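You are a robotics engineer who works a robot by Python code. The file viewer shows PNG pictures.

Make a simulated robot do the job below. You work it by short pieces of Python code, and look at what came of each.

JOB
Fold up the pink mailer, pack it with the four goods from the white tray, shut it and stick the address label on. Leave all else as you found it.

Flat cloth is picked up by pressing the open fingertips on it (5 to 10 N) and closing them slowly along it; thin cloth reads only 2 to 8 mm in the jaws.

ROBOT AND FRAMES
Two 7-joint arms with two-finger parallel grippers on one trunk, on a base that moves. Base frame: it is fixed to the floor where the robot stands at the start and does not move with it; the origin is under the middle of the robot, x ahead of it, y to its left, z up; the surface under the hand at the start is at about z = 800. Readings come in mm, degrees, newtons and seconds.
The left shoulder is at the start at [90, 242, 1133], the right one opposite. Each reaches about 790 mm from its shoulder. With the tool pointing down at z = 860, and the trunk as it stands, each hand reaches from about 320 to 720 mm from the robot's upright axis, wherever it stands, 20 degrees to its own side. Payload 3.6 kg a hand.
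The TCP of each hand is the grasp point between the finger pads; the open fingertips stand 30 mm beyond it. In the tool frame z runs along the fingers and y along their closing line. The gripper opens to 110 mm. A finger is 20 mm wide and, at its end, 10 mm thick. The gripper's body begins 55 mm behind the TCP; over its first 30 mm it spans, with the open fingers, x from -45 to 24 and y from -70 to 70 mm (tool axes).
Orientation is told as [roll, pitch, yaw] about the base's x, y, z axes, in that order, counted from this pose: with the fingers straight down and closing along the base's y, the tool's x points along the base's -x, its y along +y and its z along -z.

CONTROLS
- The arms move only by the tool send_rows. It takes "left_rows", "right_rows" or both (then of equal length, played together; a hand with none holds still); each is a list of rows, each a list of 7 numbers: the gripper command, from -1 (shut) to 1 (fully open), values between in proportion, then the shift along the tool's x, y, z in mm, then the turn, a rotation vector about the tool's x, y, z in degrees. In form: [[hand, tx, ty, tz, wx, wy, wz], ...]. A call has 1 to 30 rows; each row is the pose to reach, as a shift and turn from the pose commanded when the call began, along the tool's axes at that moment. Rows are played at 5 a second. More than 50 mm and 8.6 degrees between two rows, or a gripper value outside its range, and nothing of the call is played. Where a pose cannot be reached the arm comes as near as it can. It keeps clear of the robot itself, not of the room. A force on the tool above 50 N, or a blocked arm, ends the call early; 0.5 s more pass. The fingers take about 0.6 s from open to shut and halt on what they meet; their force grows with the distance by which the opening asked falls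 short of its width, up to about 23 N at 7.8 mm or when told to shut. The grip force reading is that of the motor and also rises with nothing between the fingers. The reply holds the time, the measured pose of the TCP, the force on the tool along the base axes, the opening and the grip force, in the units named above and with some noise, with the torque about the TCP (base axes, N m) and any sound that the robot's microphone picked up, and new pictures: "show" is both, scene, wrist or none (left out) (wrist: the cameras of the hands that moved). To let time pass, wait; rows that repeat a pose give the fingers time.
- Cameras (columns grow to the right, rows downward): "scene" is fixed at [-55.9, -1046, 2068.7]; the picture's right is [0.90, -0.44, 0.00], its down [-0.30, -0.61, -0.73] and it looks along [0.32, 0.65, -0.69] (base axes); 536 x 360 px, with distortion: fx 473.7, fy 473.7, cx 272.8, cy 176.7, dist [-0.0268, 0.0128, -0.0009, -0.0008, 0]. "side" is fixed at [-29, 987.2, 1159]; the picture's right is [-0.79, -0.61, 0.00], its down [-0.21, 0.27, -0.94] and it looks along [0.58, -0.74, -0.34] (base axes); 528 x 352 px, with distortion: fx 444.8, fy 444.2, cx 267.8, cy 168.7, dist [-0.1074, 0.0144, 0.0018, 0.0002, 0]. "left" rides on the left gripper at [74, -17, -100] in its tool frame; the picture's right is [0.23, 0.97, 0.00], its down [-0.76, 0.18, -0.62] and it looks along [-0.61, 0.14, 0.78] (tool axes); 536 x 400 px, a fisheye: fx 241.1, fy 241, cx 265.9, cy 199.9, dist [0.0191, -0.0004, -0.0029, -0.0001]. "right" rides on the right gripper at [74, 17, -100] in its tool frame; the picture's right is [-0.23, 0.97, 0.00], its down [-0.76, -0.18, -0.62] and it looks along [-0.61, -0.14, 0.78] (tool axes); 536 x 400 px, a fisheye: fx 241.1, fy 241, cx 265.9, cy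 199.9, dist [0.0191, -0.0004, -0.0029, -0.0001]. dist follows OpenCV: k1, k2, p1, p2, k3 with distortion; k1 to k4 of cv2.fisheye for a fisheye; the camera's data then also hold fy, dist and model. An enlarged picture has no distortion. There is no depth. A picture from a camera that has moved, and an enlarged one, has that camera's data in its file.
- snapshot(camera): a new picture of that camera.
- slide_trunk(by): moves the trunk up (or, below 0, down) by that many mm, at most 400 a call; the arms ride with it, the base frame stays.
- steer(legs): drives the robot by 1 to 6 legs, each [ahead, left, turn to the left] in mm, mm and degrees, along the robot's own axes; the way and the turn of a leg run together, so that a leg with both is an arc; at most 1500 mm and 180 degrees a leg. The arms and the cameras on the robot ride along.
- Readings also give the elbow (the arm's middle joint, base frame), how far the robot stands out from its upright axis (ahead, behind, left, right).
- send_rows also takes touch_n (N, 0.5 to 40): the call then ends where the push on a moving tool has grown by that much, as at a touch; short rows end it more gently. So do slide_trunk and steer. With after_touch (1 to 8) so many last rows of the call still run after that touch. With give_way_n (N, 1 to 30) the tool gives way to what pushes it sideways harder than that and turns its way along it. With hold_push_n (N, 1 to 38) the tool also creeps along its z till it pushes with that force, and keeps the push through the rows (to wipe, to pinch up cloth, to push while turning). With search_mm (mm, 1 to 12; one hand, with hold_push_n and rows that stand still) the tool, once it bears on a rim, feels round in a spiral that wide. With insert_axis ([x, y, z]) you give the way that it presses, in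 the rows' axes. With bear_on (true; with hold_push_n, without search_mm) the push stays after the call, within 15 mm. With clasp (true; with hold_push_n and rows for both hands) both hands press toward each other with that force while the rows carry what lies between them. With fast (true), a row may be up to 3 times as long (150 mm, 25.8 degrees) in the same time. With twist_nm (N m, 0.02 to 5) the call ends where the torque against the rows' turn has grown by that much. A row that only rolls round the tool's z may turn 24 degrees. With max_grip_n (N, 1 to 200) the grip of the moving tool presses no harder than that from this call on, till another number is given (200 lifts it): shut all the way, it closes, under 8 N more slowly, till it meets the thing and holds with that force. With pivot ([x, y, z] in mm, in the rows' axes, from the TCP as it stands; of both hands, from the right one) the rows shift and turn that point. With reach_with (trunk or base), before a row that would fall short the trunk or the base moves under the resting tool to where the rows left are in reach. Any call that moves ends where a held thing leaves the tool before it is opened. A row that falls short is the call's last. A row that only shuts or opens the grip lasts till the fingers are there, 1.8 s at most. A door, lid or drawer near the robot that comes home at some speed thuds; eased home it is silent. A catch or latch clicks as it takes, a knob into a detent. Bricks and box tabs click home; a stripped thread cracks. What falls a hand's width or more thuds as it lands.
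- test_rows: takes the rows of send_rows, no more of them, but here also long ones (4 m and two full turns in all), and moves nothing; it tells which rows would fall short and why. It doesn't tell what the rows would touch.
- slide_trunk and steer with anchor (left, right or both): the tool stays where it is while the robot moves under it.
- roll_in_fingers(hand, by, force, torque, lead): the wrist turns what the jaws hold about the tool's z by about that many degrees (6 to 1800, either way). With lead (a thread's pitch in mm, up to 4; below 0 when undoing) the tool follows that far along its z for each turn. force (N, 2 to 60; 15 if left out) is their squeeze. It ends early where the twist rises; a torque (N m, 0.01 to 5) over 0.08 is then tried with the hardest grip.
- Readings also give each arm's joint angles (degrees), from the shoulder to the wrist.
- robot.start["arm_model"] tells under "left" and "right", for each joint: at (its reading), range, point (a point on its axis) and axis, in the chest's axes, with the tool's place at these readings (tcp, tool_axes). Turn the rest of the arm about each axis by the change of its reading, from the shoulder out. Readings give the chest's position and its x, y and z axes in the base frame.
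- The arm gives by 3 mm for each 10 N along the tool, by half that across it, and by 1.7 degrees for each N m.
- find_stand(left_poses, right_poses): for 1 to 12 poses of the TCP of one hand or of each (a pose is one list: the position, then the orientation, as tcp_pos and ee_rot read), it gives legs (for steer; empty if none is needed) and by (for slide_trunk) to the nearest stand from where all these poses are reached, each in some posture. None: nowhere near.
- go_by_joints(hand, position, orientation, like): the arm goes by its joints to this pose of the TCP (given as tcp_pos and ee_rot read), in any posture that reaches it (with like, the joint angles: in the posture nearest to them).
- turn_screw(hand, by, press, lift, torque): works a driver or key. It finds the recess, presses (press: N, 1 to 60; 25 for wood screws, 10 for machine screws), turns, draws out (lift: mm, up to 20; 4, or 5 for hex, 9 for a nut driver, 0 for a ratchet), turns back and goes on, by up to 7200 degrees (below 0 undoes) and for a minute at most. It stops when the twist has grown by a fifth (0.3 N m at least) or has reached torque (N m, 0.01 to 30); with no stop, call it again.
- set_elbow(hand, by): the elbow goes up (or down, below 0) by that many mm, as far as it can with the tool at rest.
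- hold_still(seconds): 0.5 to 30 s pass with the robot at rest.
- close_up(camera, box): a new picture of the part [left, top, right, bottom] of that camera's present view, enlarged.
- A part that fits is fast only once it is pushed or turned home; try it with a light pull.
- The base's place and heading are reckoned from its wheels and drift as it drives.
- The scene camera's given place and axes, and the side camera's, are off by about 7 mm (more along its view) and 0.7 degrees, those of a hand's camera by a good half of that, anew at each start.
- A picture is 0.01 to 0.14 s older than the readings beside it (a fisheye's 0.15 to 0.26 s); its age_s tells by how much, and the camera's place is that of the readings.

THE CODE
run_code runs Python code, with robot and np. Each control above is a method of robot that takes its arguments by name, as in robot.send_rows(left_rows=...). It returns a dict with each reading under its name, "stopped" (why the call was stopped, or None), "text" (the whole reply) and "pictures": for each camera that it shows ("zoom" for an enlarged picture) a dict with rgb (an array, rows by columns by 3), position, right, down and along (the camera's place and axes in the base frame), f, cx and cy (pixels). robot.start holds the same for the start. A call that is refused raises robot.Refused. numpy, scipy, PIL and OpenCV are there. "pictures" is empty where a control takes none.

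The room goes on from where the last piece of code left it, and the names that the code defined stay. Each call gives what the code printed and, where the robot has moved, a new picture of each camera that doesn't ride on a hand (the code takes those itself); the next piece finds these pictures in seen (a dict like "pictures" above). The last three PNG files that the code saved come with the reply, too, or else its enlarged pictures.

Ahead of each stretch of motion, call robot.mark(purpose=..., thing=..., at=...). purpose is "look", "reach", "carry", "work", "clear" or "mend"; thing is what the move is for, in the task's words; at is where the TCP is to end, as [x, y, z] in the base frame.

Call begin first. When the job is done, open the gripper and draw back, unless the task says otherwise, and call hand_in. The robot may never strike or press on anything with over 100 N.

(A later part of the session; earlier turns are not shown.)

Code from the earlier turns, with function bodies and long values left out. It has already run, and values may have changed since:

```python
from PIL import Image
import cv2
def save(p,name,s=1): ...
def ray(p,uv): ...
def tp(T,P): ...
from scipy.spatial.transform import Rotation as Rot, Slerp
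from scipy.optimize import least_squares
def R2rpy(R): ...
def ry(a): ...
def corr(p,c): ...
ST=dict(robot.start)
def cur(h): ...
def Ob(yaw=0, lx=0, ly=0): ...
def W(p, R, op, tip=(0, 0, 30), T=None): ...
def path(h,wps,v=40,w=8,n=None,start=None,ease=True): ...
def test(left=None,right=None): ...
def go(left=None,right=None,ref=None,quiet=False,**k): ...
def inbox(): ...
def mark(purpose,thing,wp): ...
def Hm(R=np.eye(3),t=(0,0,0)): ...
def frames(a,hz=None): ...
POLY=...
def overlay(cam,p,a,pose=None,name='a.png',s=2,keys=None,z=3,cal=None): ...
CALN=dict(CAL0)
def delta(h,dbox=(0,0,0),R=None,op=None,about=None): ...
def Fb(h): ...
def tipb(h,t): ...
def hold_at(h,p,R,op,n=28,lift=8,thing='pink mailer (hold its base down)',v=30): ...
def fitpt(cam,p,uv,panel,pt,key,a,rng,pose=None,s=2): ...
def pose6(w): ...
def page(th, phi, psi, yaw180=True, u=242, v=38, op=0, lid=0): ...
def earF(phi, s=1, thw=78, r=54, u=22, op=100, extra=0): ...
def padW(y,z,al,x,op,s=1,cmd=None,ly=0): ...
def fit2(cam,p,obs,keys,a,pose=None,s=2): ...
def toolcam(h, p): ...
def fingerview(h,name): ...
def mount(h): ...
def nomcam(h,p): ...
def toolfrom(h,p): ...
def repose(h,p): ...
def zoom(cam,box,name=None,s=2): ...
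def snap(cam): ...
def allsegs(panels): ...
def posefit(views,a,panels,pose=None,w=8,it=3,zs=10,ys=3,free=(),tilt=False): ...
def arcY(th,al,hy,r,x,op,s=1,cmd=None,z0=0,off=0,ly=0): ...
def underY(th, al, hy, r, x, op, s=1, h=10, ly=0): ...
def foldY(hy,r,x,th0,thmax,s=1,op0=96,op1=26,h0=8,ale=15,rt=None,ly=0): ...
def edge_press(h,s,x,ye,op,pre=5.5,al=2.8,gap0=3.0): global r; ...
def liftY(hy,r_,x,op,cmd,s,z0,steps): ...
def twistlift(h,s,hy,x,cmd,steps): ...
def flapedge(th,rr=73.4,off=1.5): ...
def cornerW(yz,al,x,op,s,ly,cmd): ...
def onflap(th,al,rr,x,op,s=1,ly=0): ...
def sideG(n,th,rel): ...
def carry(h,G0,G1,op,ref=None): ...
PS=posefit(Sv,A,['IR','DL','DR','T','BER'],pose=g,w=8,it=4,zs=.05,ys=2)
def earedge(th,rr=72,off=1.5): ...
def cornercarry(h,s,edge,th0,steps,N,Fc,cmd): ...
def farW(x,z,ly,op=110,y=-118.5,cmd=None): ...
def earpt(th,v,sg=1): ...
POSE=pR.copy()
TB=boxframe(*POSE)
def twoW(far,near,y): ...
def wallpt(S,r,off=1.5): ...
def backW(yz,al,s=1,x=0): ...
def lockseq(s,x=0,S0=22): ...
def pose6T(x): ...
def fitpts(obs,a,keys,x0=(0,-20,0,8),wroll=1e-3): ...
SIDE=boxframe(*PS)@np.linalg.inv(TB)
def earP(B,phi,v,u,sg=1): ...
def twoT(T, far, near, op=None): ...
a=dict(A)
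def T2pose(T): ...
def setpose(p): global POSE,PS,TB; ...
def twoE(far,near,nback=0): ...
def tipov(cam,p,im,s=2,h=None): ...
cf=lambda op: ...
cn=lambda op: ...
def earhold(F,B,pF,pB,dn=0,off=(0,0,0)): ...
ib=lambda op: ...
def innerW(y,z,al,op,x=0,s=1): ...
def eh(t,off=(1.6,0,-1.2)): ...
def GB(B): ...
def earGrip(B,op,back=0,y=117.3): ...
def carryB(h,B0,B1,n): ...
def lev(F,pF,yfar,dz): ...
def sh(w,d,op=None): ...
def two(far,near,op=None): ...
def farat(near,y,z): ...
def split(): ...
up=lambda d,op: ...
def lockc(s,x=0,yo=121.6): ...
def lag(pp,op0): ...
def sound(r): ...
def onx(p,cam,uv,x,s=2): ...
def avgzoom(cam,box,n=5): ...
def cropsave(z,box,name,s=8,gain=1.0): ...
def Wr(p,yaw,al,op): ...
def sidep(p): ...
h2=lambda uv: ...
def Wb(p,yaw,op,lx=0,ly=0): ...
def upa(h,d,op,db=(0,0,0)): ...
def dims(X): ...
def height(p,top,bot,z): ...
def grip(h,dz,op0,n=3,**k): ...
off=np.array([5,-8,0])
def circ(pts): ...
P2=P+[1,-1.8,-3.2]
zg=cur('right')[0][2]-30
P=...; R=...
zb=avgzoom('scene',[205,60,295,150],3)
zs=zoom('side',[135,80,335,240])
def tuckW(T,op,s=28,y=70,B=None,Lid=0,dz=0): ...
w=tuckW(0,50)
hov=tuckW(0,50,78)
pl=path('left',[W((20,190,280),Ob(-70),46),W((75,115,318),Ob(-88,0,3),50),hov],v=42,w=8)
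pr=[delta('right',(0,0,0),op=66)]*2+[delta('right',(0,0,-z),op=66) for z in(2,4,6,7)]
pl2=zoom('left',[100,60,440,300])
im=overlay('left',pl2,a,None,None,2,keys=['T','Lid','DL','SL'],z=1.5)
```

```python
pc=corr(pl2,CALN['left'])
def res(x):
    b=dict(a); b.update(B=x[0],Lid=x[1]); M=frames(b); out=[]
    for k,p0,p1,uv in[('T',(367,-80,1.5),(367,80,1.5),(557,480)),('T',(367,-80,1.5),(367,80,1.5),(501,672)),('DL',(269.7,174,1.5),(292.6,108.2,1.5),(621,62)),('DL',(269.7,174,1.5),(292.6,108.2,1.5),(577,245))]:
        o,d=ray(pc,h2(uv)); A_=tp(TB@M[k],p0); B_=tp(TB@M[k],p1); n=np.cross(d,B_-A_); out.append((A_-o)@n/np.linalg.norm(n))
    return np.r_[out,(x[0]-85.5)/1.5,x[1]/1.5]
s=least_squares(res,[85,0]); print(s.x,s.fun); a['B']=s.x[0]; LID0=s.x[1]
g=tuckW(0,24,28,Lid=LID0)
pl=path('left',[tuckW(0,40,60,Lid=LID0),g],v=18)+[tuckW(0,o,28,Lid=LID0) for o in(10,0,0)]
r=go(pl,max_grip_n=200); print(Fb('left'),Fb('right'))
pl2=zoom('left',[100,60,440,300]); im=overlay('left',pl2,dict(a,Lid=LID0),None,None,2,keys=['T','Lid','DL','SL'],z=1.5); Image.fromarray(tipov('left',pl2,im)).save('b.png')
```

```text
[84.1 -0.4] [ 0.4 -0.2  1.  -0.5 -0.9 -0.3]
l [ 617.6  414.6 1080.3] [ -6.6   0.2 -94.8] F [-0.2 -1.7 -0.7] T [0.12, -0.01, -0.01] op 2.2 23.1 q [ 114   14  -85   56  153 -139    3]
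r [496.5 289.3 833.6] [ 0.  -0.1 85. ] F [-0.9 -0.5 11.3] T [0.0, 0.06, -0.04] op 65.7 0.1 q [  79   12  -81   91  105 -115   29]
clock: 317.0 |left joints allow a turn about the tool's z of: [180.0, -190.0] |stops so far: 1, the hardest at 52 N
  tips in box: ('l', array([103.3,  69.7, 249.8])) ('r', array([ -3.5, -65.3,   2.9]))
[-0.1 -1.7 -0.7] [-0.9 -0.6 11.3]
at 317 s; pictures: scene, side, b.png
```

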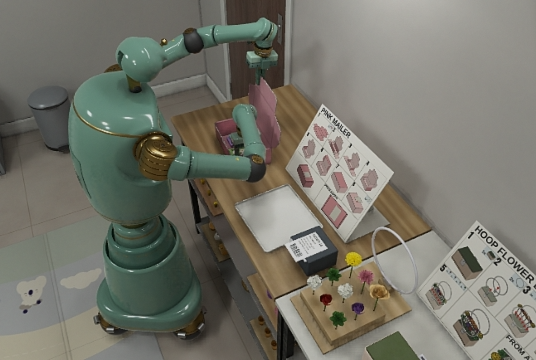

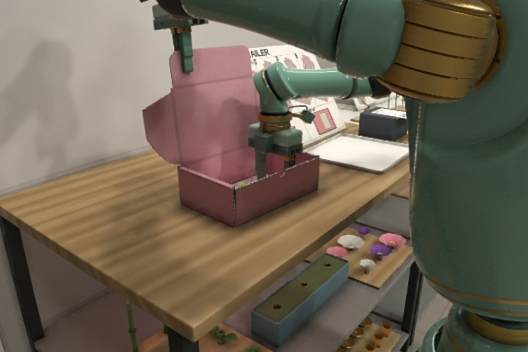

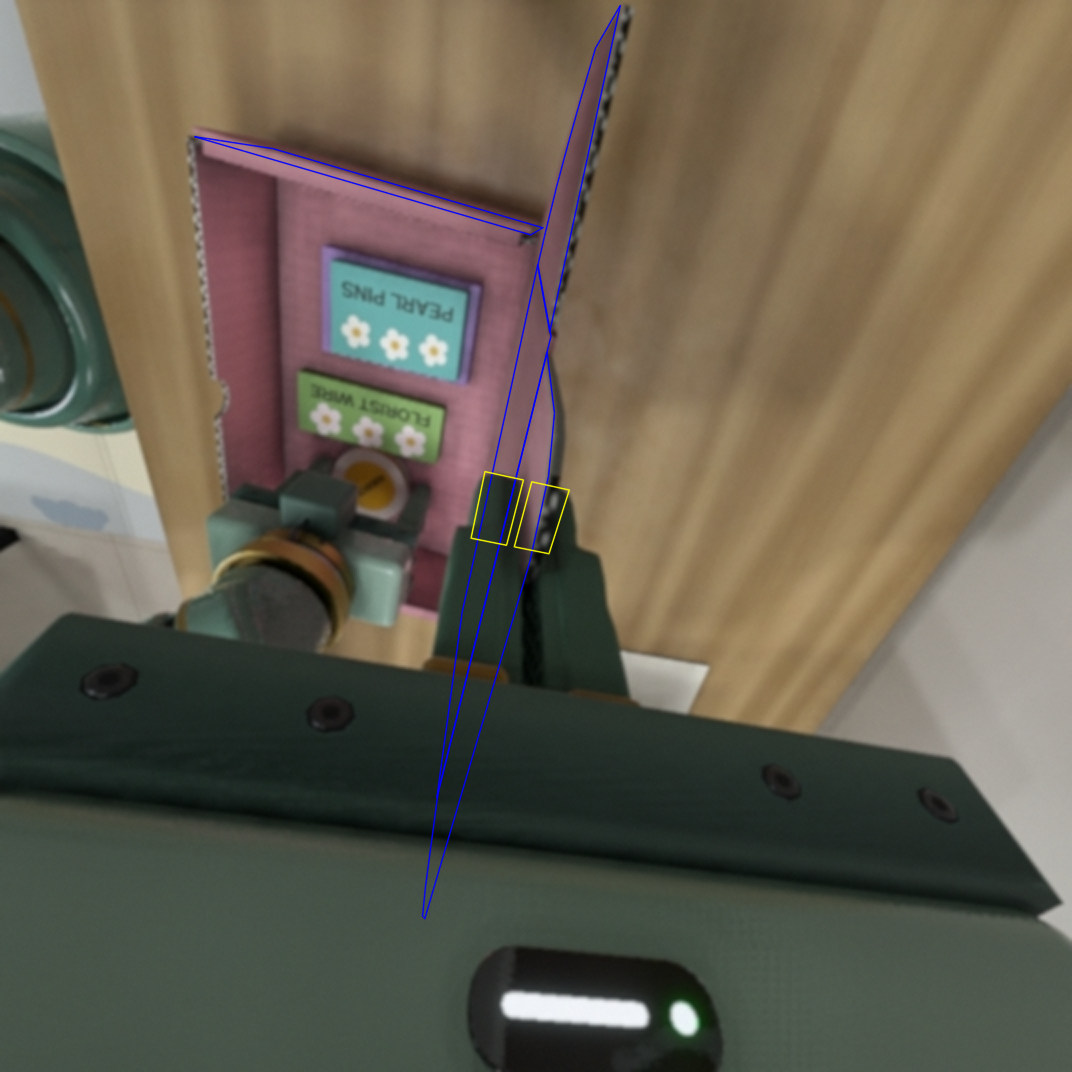

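```python
def GT(T): b=dict(a); b.update(T=T,Lid=LID0); return TB@frames(b)['T']
P0,R0=cur('left')
def tk(T,op=0,back=0,dz=-.5):
    G=GT(T)@np.linalg.inv(GT(0)); R=G[:3,:3]@R0; return (tp(G,P0)-R[:,2]*back+[0,0,dz],R,op)
Ts=np.r_[3,np.arange(10,105,7.5),106,108,108,108,108,108]
pl=[tk(t) for t in Ts]
t=test(pl)
if 'every row' in t['text']:
    mark('work','tuck flap of the mailer',pl[-1])
    r=go(pl); print(Fb('left'),ST['left_ft_torque'],Fb('right'))
    zs=zoom('side',[120,20,350,240]); overlay('side',zs,dict(a,T=108,Lid=LID0),PS,'zs.png',2,keys=['F','B','Lid','T','DL','DR','SL'],z=1.5)
    zb=zoom('scene',[195,50,305,170],'g3.png',2)
```

```text
TEST every row is in reach
l [ 556.1  418.4 1013.7] [101.8   0.  -94.8] F [-0.6 -0.9  2.4] T [0.07, -0.01, -0.05] op 2.2 23.1 q [  78   41  -97  128   -9 -105   40]
r [498.6 290.4 834.2] [-0.1 -0.2 84.9] F [3.1 0.9 9.6] T [0.0, 0.09, -0.16] op 65.1 0.1 q [  79   12  -81   91  106 -116   30]
clock: 321.0 |left joints allow a turn about the tool's z of: [270.0, -230.0] |the right wrist leant on something, up to 39 N |hardest press of base, trunk or arm so far: 39 N |stops so far: 1, the hardest at 52 N
  tips in box: ('l', array([ 74.5,  68.2, 219.1])) ('r', array([ -1.5, -64. ,   3.5]))
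[-0.5 -0.9  2.4] [0.07, -0.01, -0.05] [3.  1.2 9.6]
at 321 s; hardest press of base, trunk or arm so far: 39 N; pictures: scene, side, zs.png, g3.png
```

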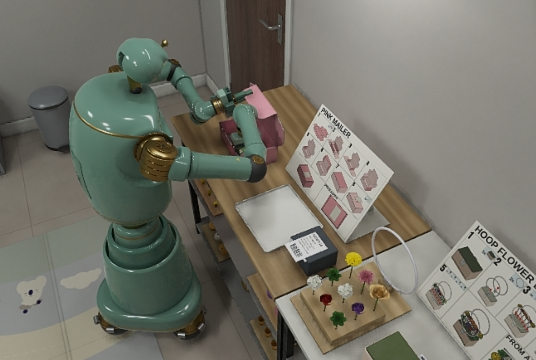

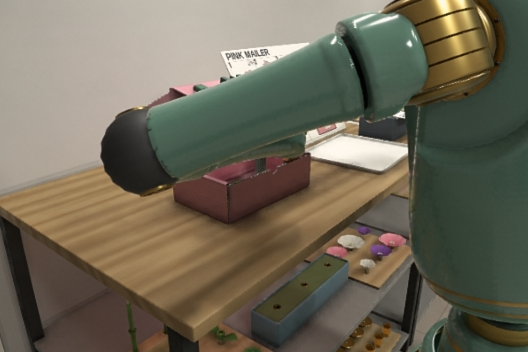

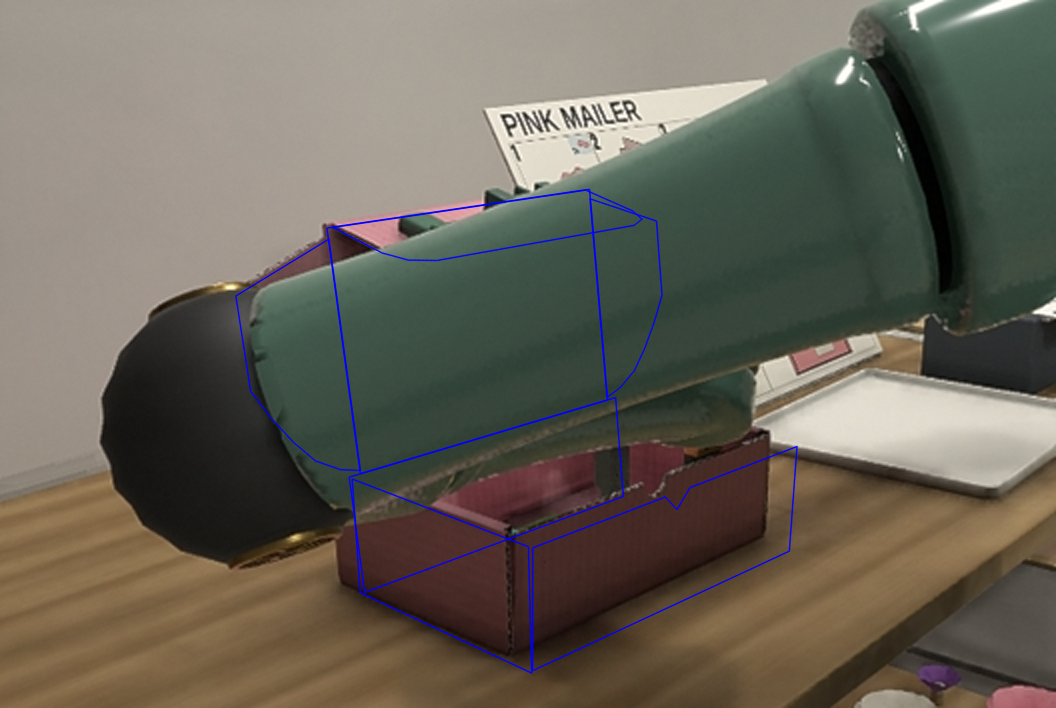

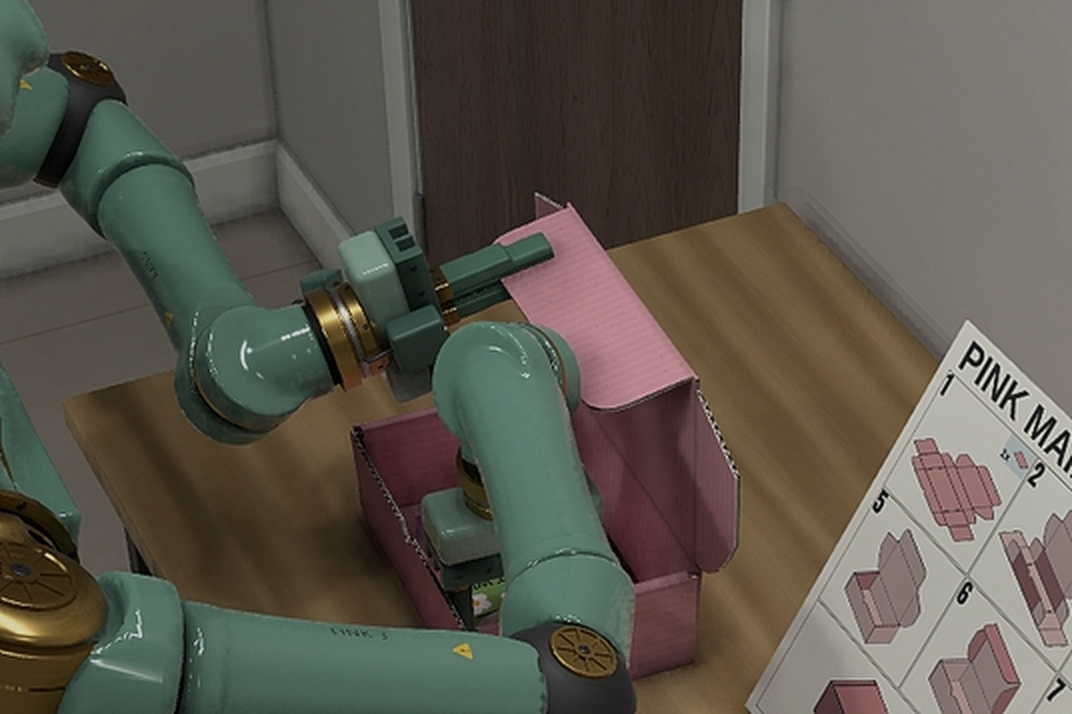

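```python
zs2=zoom('side',[165,140,325,240],'zs.png',2)
pr_=zoom('right',[60,20,480,300],'a.png',2)
pl2=snap('left'); save(pl2,'l0.png',2)
```

```text
at 321 s; hardest press of base, trunk or arm so far: 39 N; pictures: zs.png, a.png, l0.png
```

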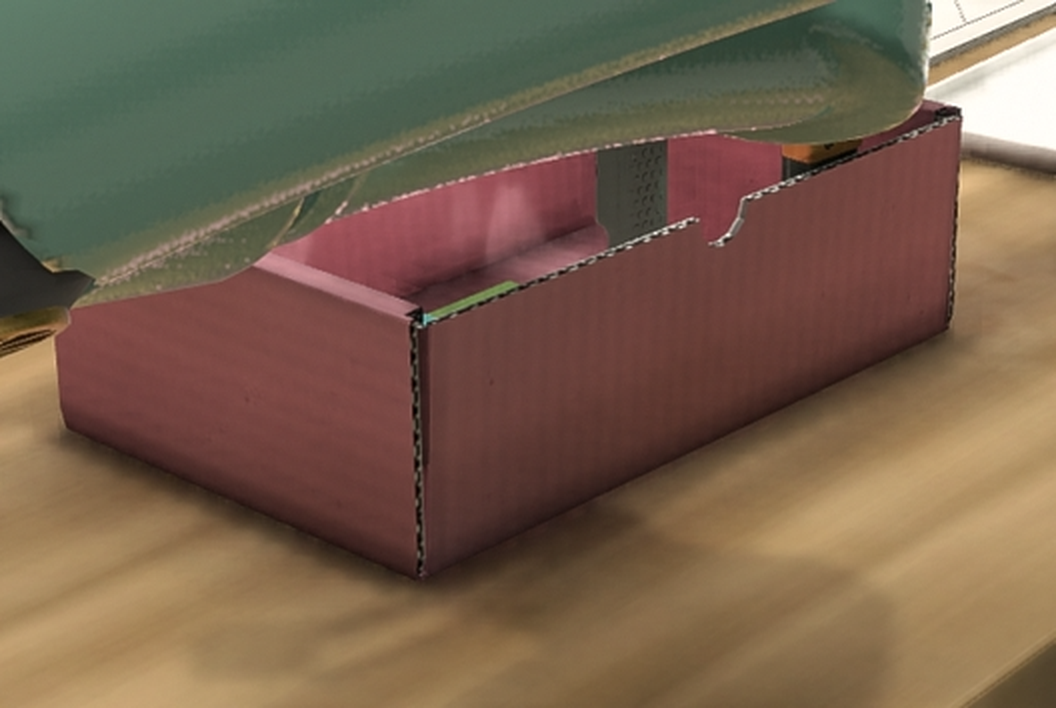

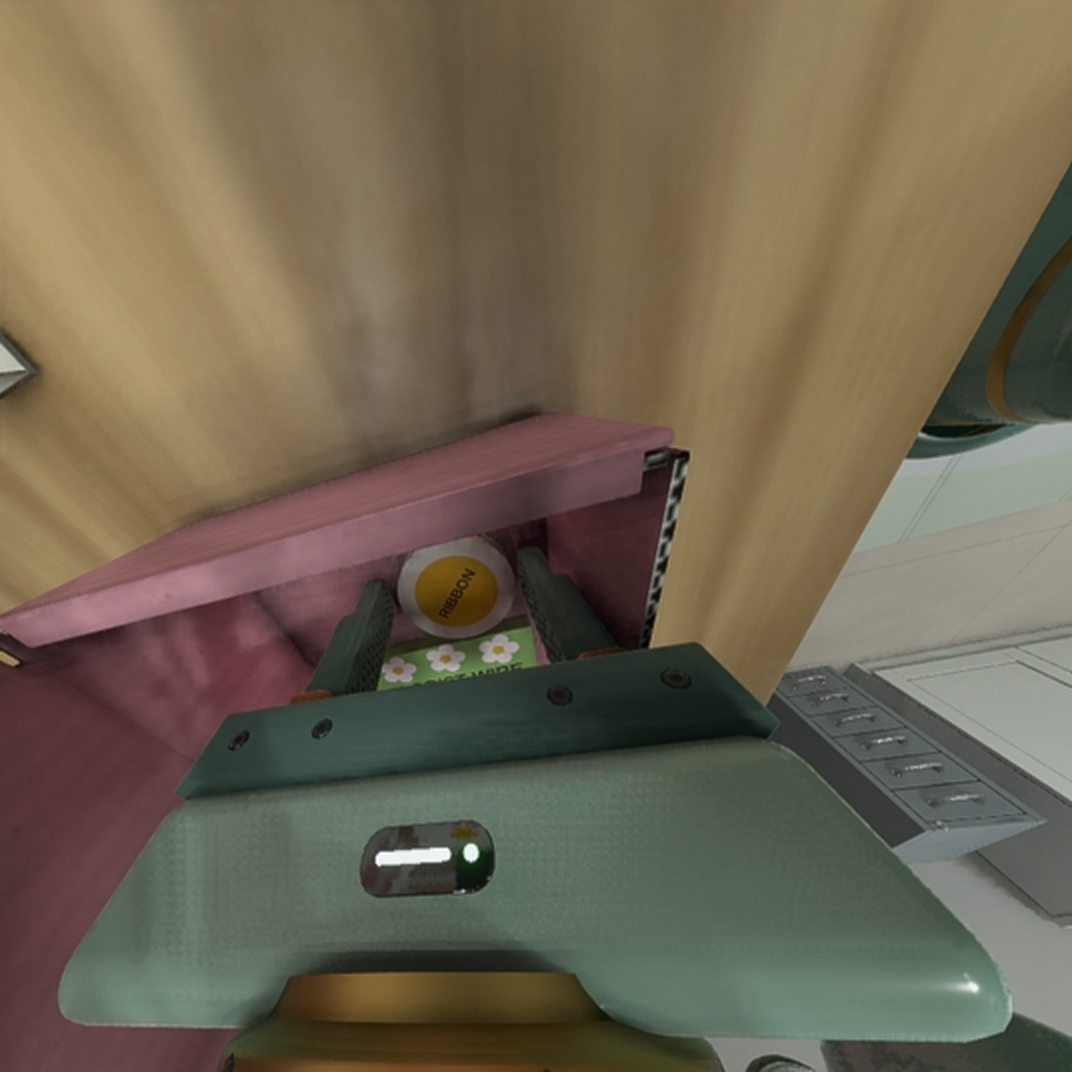

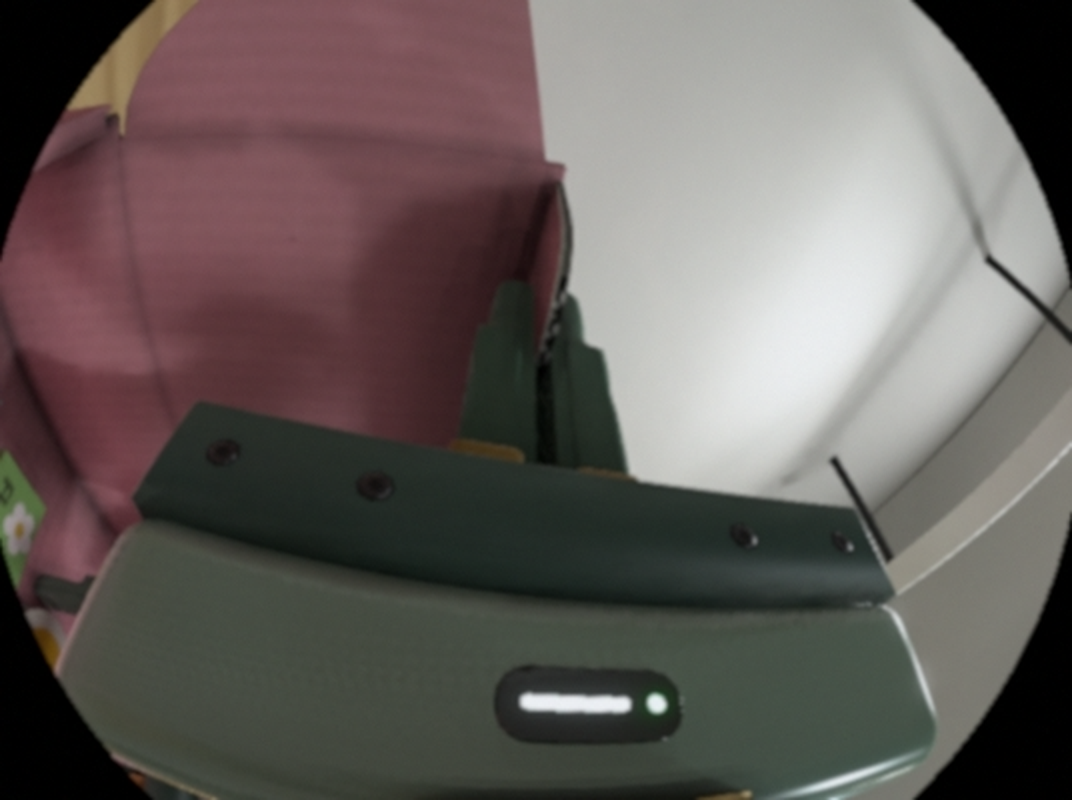

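```python
P_pinch=(P0.copy(),R0.copy()); G_pinch=GT(0)
oS=[('side',zs2,2,'base',(-77.5,119.5,0),(421,579)),('side',zs2,2,'SL',(-77.6,194,1.5),(416,321)),('side',zs2,2,'F',(-150,116.8,1.5),(428,325)),('side',zs2,2,'SR',(-77.6,-194,1.5),(959,113)),('side',zs2,2,'base',(-77.5,-119.5,0),(947,331)),('side',zs2,2,'base',(77.6,120,0),(66,428))]
ob=[('right',pr_,2,'F',(-150,-116.8,1.5),(683,455)),('right',pr_,2,'SR',(-77.6,-120,0),(538,413)),('right',pr_,2,'SR',(77.6,-120,0),(187,526)),('right',pr_,2,'IR',(73.4,-200,0),(21,645)),('right',pr_,2,'IR',(-73.4,-200,0),(640,490))]
xq=fitpts(ob+oS,a,['F'],x0=(20,0,0,0),wroll=1); xs_=fitpts(oS,a,['F'],x0=(20,0,0,0),wroll=1); xr=fitpts(ob,a,['F'],x0=(20,0,0,0),wroll=10)
setpose(T2pose(pose6T(np.r_[xq[:3],0]))); print(POSE); inbox()
zs['rgb'].shape
ob2=[('side',zs,2,'Lid',(299,108.5,1.5),(325,226)),('left',pl2,2,'Lid',(299,108.5,1.5),(565,166)),('left',pl2,2,'Lid',(150.5,108.5,3),(121,135))]
def f(x):
    b=dict(a); b.update(B=x[0],Lid=x[1]); M=frames(b); out=[]
    for cam,p,s,k,pt,uv in ob2:
        X=tp(TB@M[k],pt)
        if cam=='side': X=tp(SIDE,X)
        o,d=ray(corr(p,CALN[cam]),h2(uv)); e=X-o; out.append(e-d*(e@d))
    return np.concatenate(out)
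s=least_squares(f,[90,0]); print(s.x,np.round(s.fun,1))
P,R=cur('left'); Gnow=Hm(R,P)@np.linalg.inv(Hm(R0,P0))@G_pinch; print('hinge by pinch',tp(np.linalg.inv(TB)@Gnow,np.array([[299,104,1.5],[299,-104,1.5],[367,0,1.5]])))
print(ST['right_joint angles'],tipb('right',(0,0,-135)),tp(np.linalg.inv(TB),np.array(ST['right_elbow'])))
```

```text
[24.7 -2.3  1.7  0.2] {'F': 85.7} res [1.9 2.4 2.9 2.6 1.8 1.3 0.7 0.8 1.1 1.2 1.7]
[26.1 -5.   1.5 -0.1] {'F': 86.6} res [1.1 0.4 0.3 1.1 1.  0.4]
[27.4 -1.8  1.4  0. ] {'F': 83.3} res [0.8 0.2 1.8 2.  4. ]
[529.8 349.8  -3.1 800.7]
  tips in box: ('l', array([ 51.9,  69. , 219.1])) ('r', array([-28. , -60.9,   3.5]))
[81.2 11.8] [-0.1  0.1 -0.6  0.1 -1.8 -1.8 -0.6 -1.8 -0.2]
hinge by pinch [[  79.4  102.4  224.3]
 [  72.3 -105.5  224.2]
 [   9.4    0.7  210. ]]
[79.3, 12.2, -80.6, 91.4, 105.8, -115.7, 30.0] [-28.3 -61.4 168.5] [-130.  -343.   216.1]
at 321 s; hardest press of base, trunk or arm so far: 39 N; pictures: none, as the robot has not moved
```

```python
from matplotlib.path import Path as _P
```

```text
Traceback (most recent call last):
  File "code156", line 1, in <module>
    from matplotlib.path import Path as _P
ModuleNotFoundError: No module named 'matplotlib'
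at 321 s; hardest press of base, trunk or arm so far: 39 N; pictures: none, as the robot has not moved
```

```python
def panelpts(k,step=6):
    pol=np.array(POLY[k],np.float32); out=[np.linspace(u,v,max(2,int(np.linalg.norm(v-u)/2))) for u,v in zip(pol,np.roll(pol,-1,0))]
    gx,gy=np.meshgrid(np.arange(pol[:,0].min(),pol[:,0].max(),step),np.arange(pol[:,1].min(),pol[:,1].max(),step))
    ins=[(x,y) for x,y in zip(gx.ravel(),gy.ravel()) if cv2.pointPolygonTest(pol.reshape(-1,1,2),(float(x),float(y)),False)>0]
    Q=np.concatenate(out+([np.array(ins)] if ins else [])); return np.c_[Q,np.full(len(Q),1.4)]
PP={k:panelpts(k) for k in POLY}
def sdbox(X,lo,hi):
    c=(np.array(lo)+hi)/2; e=(np.array(hi)-lo)/2; q=np.abs(X-c)-e; return np.linalg.norm(np.maximum(q,0),axis=1)+np.minimum(q.max(1),0)
def handsd(X,op,h):
    cy=-17 if h=='left' else 17; o=max(op,2.5)/2
    return {'tip+':sdbox(X,(-10,o,10),(10,o+10,30)),'tip-':sdbox(X,(-10,-o-10,10),(10,-o,30)),'fin+':sdbox(X,(-11,o,-55),(11,o+18,10)),'fin-':sdbox(X,(-11,-o-18,-55),(11,-o,10)),
     'body':sdbox(X,(-24,-70,-105),(24,70,-55)),'block':sdbox(X,(-47,-24,-108),(-20,24,-55)),'cam':sdbox(X,(54,cy-20,-125),(96,cy+20,-82)),
     'wrist':np.linalg.norm(X-[0,0,-140],axis=1)-66,'flange':np.linalg.norm(X-[0,0,-115],axis=1)-44}
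def clear(h,w,ang,panels,skip=()):
    M=frames(ang); best=(1e9,)
    for k in panels:
        X=(tp(TB@M[k],PP[k])-w[0])@w[1]
        for n,d in handsd(X,w[2],h).items():
            if (k,n[:3]) in skip: continue
            if d.min()-1.4<best[0]: best=(round(float(d.min()-1.4),1),k,n)
    return best
a.update(B=84.5,F=87,Lid=0,T=58,DL=0,DR=0)
def ang(**k): b=dict(a); b.update(k); return b
def flapW(s,b,op,back=0,lam=32,u=100,v=38):
    G=frames(b)['DL' if s>0 else 'DR']; l=np.radians(lam)
    z=-np.array([np.cos(l),s*np.sin(l),0]); x=np.array([-np.sin(l),s*np.cos(l),0]); R=np.array([x,np.cross(z,x),z]).T
    return W(tp(G,(150.5+u,s*(108.2+v),1.4)),G[:3,:3]@R,op,(0,0,30+back))
ALLP=['Lid','T','B','F','SL','SR','SpL','SpR','DL','DR']
for lam,u,v in[(32,100,38),(38,96,42)]:
  for T in(45,58,70):
    out=[]
    for D,L in[(0,0),(25,0),(50,0),(75,0),(94,0),(94,25),(94,53)]:
        b=ang(T=T,DL=D,DR=D,Lid=L); out.append(clear('left',flapW(1,b,0,0,lam,u,v),b,ALLP,[('DL','tip'),('DL','fin')]))
    print(lam,T,out)
b=ang(DL=94,DR=94,Lid=53); w=flapW(1,b,0,0,38,96,42); print(w[0],R2rpy(w[1]),w[0]+w[1]@[74,0,-100],w[0]+w[1]@[0,0,-135])
```

```text
32 45 [(27.9, 'Lid', 'tip-'), (27.9, 'Lid', 'tip+'), (20.5, 'T', 'block'), (4.9, 'T', 'block'), (-3.5, 'T', 'block'), (-3.5, 'T', 'block'), (-3.5, 'T', 'block')]
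32 58 [(27.9, 'Lid', 'tip-'), (27.9, 'Lid', 'tip+'), (24.8, 'T', 'block'), (9.9, 'T', 'block'), (-1.2, 'T', 'body'), (-1.2, 'T', 'body'), (-1.2, 'T', 'body')]
32 70 [(27.9, 'Lid', 'tip-'), (27.9, 'Lid', 'tip+'), (28.0, 'Lid', 'tip+'), (13.6, 'T', 'fin-'), (3.1, 'T', 'fin-'), (3.1, 'T', 'fin-'), (3.1, 'T', 'fin-')]
38 45 [(32.4, 'Lid', 'tip+'), (32.5, 'Lid', 'tip+'), (32.4, 'T', 'block'), (17.1, 'T', 'block'), (7.5, 'T', 'block'), (7.5, 'T', 'block'), (7.5, 'T', 'block')]
38 58 [(32.4, 'Lid', 'tip+'), (32.5, 'Lid', 'tip+'), (31.2, 'T', 'block'), (13.3, 'T', 'block'), (3.0, 'T', 'block'), (3.0, 'T', 'block'), (3.0, 'T', 'block')]
38 70 [(32.4, 'Lid', 'tip+'), (32.5, 'Lid', 'tip+'), (32.6, 'Lid', 'tip+'), (19.2, 'T', 'block'), (7.4, 'T', 'body'), (7.4, 'T', 'body'), (7.4, 'T', 'body')]
[489.6 456.2 912.7] [-32.9 -84.6  32.4] [384.  453.4 847. ] [355.  457.5 923.4]
at 321 s; hardest press of base, trunk or arm so far: 39 N; pictures: none, as the robot has not moved
```

```python
P1,R1=cur('left'); Hn=tp(Gnow,(299,70,1.5)); ax=TB[:3,1]; ex=TB[:3,0]
def untk(dT,dx,op=0,back=0,dz=0):
    Rr=Rot.from_rotvec(np.radians(dT)*ax).as_matrix(); R=Rr@R1
    return (Hn+Rr@(P1-Hn)+ex*dx+[0,0,dz]-R[:,2]*back,R,op)
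pl=[untk(d,x,0,0,z) for d,x,z in[(1,3,0),(4,8,0),(9,13,-.3),(16,17,-.7),(24,19,-1),(32,20,-1.2),(40,20,-1.2),(46,20,-1.2),(49,20,-1.2)]]
pr=[delta('right',(1.5,0,0))]*7+[delta('right',(3,0,2)),delta('right',(3.5,0,4))]
test(pl,pr)
mark('work','tuck flap of the mailer',pl[-1])
r=go(pl,pr); print(Fb('left'),ST['left_ft_torque'],Fb('right'))
zs=zoom('side',[120,20,350,240],'zs.png',2)
zb=zoom('scene',[195,50,305,170],'g3.png',2)
```

```text
TEST every row is in reach
l [ 587.4  418.1 1059.4] [ 53.2  -1.3 -94.1] F [-1.1 -1.8  6.3] T [0.25, -0.26, 0.15] op 2.8 22.6 q [ 102   39  -81  123   74 -104   21]
r [499.4 288.3 833.6] [ 0.  -0.1 85. ] F [-0.5 -0.3  1. ] T [0.0, 0.02, -0.01] op 65.9 0.2 q [  79   12  -81   91  106 -116   29]
clock: 323.2 |left joints allow a turn about the tool's z of: [200.0, -210.0] |right joints allow a turn about the tool's z of: [150.0, -200.0] |hardest press of base, trunk or arm so far: 39 N |stops so far: 1, the hardest at 52 N
  tips in box: ('l', array([ 77.9,  70.4, 240.7])) ('r', array([-27.1, -63. ,   2.9]))
[-1.  -1.9  6.3] [0.25, -0.26, 0.15] [-0.5 -0.3  1. ]
at 323 s; hardest press of base, trunk or arm so far: 39 N; pictures: scene, side, zs.png, g3.png
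```

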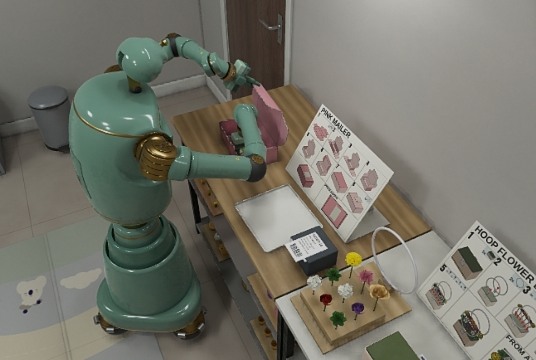

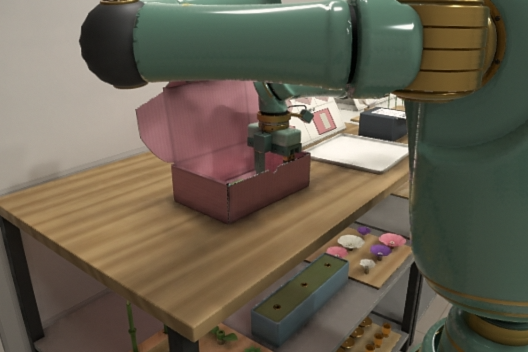

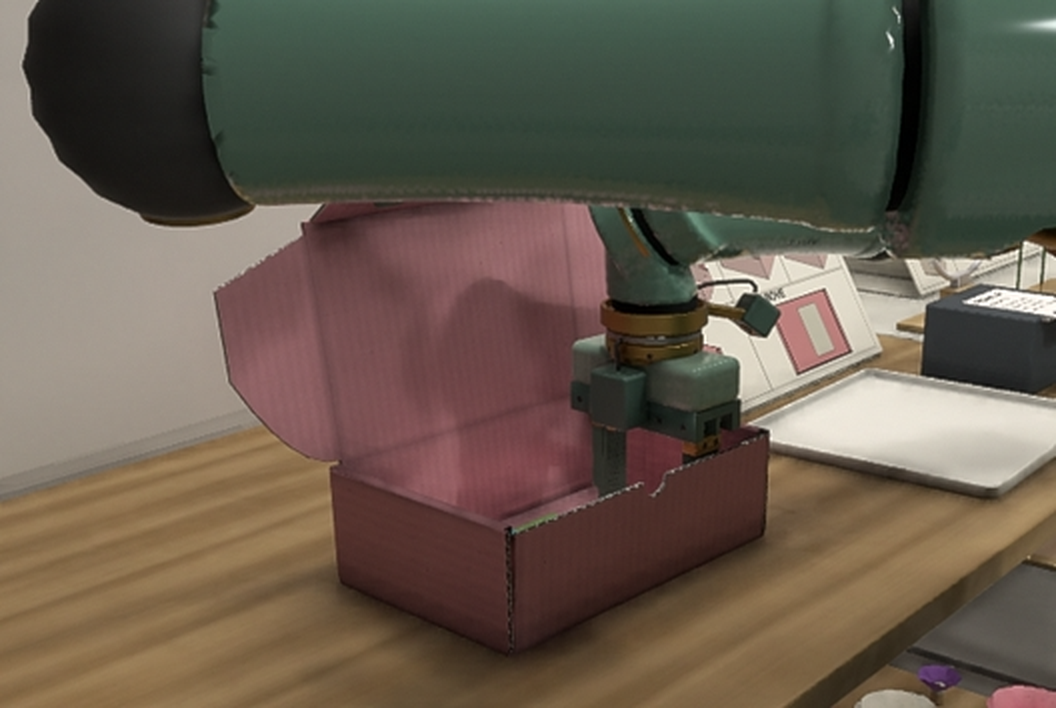

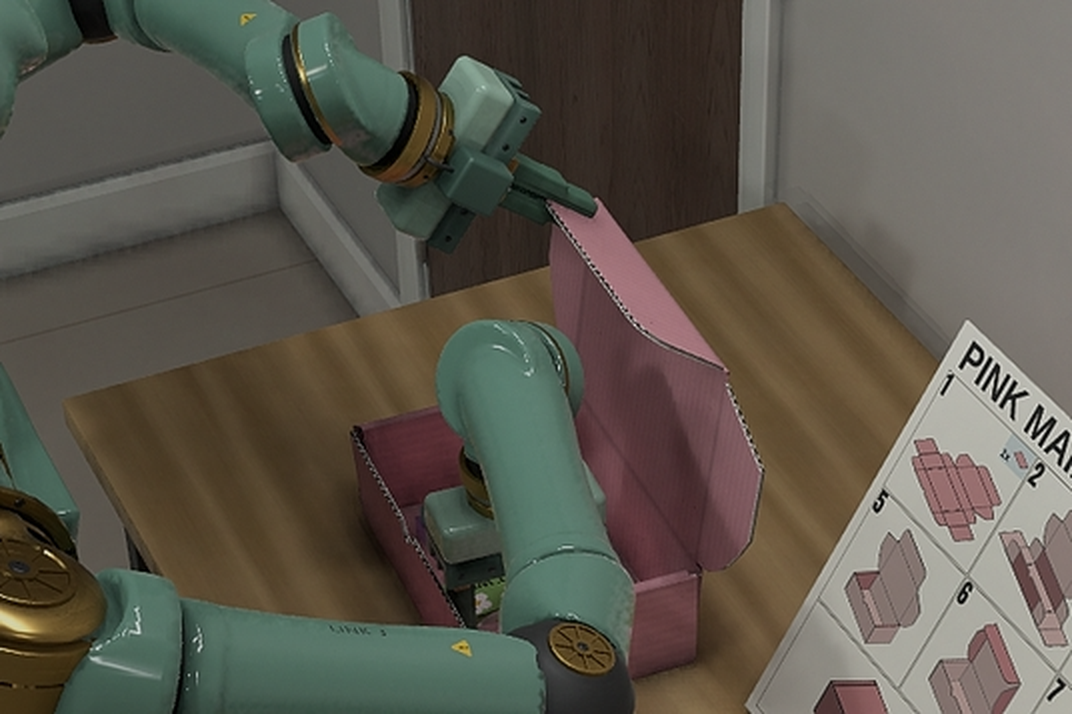

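```python
a.update(B=84.5,Lid=-1,T=58)
LAM,UU,VV=38,92,44
fw=lambda s,b,op,back=0: flapW(s,b,op,back,LAM,UU,VV)
def planchk(h,pp_,b,skip=()): 
    c=[clear(h,w,b,ALLP,skip) for w in pp_]; i=int(np.argmin([x[0] for x in c])); return i,c[i],[x[0] for x in c]
wr=[W((-26,-63,24),Ob(90),66),W((-21,-66,60),Ob(90,0,-8),40),W((-24,-85,100),Ob(90,0,-12),36),W((-5,-170,150),Ob(90,12,-8),36),W((55,-205,205),Ob(90,28,0),40),fw(-1,a,44,58)]
pr=path('right',wr,v=32,w=7); print(len(pr),planchk('right',pr,a))
o=[delta('left',(0,.8,2.5),op=0),delta('left',(0,.8,2.5),op=22)]
P,R=cur('left'); wl=[(P-R[:,2]*52+[0,0,3],R,22),W((25,135,290),Ob(-90,-12,-38),30),W((70,200,245),Ob(-90,-30,-10),40),fw(1,a,44,58)]
pl=o+path('left',wl,v=32,w=7,start=o[-1]); print(len(pl),planchk('left',pl[2:],a))
seq=[(0,0),(30,0),(60,0),(94,0),(94,25),(94,53)]
test(pl[::2]+[fw(1,ang(DL=D,DR=D,Lid=L),0) for D,L in seq],None)
test(None,pr[::2]+[fw(-1,ang(DL=D,DR=D,Lid=L),0) for D,L in seq])
```

```text
13 (0, (-0.7, 'F', 'fin+'), [-0.7, 10.3, 20.7, 23.4, 23.6, 30.3, 48.2, 55.9, 38.4, 27.7, 24.1, 24.0, 30.5])
15 (0, (8.1, 'T', 'tip-'), [8.1, 11.3, 21.3, 35.5, 49.7, 50.7, 56.2, 64.9, 63.1, 55.8, 41.5, 32.1, 30.5])
TEST every row is in reach
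TEST every row is in reach
at 323 s; hardest press of base, trunk or arm so far: 39 N; pictures: scene, side
```

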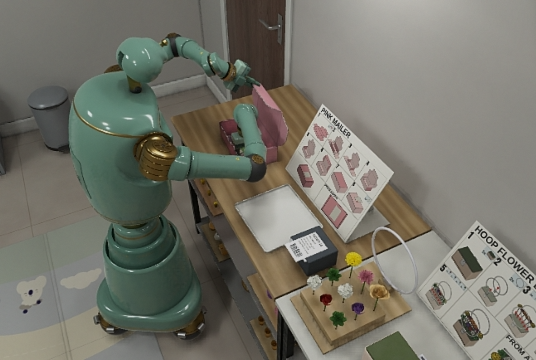

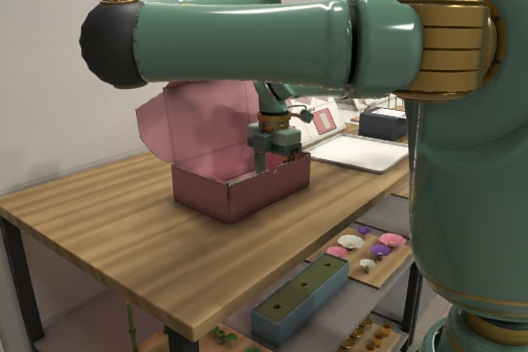

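```python
wr[0]=W((-24,-63,24),Ob(90),66)
pr=[delta('right',(2.5,0,3))]; pr+=path('right',wr,v=32,w=7,start=pr[0])
hold=delta('left',(0,.8,2.5),op=0)
pl=[hold]*2+pl
mark('reach','dust flaps of the mailer',fw(1,a,0))
r=go(pl,pr); print(sound(r))
pl2=zoom('left',[100,60,440,300]); im=overlay('left',pl2,a,None,None,2,keys=['T','Lid','DL','SL'],z=1.5); Image.fromarray(tipov('left',pl2,im)).save('b.png')
pr_=zoom('right',[100,60,440,300]); im=overlay('right',pr_,a,None,None,2,keys=['T','Lid','DR','SR'],z=1.5); Image.fromarray(tipov('right',pr_,im)).save('a.png')
zs=zoom('side',[120,20,350,240]); overlay('side',zs,a,PS,'zs.png',2,keys=['F','B','Lid','T','DL','DR','SL'],z=1.5)
```

```text
l [ 640.   551.3 1035.4] [ -9.  -37.8 -87.6] F [-0.2  0.2  0.1] T [0.01, 0.0, -0.02] op 44.4 0.0 q [ 100   37  -73   52  160 -121  -29]
r [ 619.2  138.9 1036.1] [  8.2 -37.9  82. ] F [ 0.1 -1.1  1.1] T [-0.02, -0.03, -0.03] op 43.6 0.1 q [  88   33  -53   73  140 -114   -8]
clock: 327.9 |left joints allow a turn about the tool's z of: [170.0, -200.0] |right joints allow a turn about the tool's z of: [200.0, -190.0] |hardest press of base, trunk or arm so far: 39 N |stops so far: 1, the hardest at 52 N
  tips in box: ('l', array([ 96.4, 188.6, 211.3])) ('r', array([  97.8, -187.3,  212. ]))
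[]
at 328 s; hardest press of base, trunk or arm so far: 39 N; pictures: scene, side, b.png, a.png, zs.png
```

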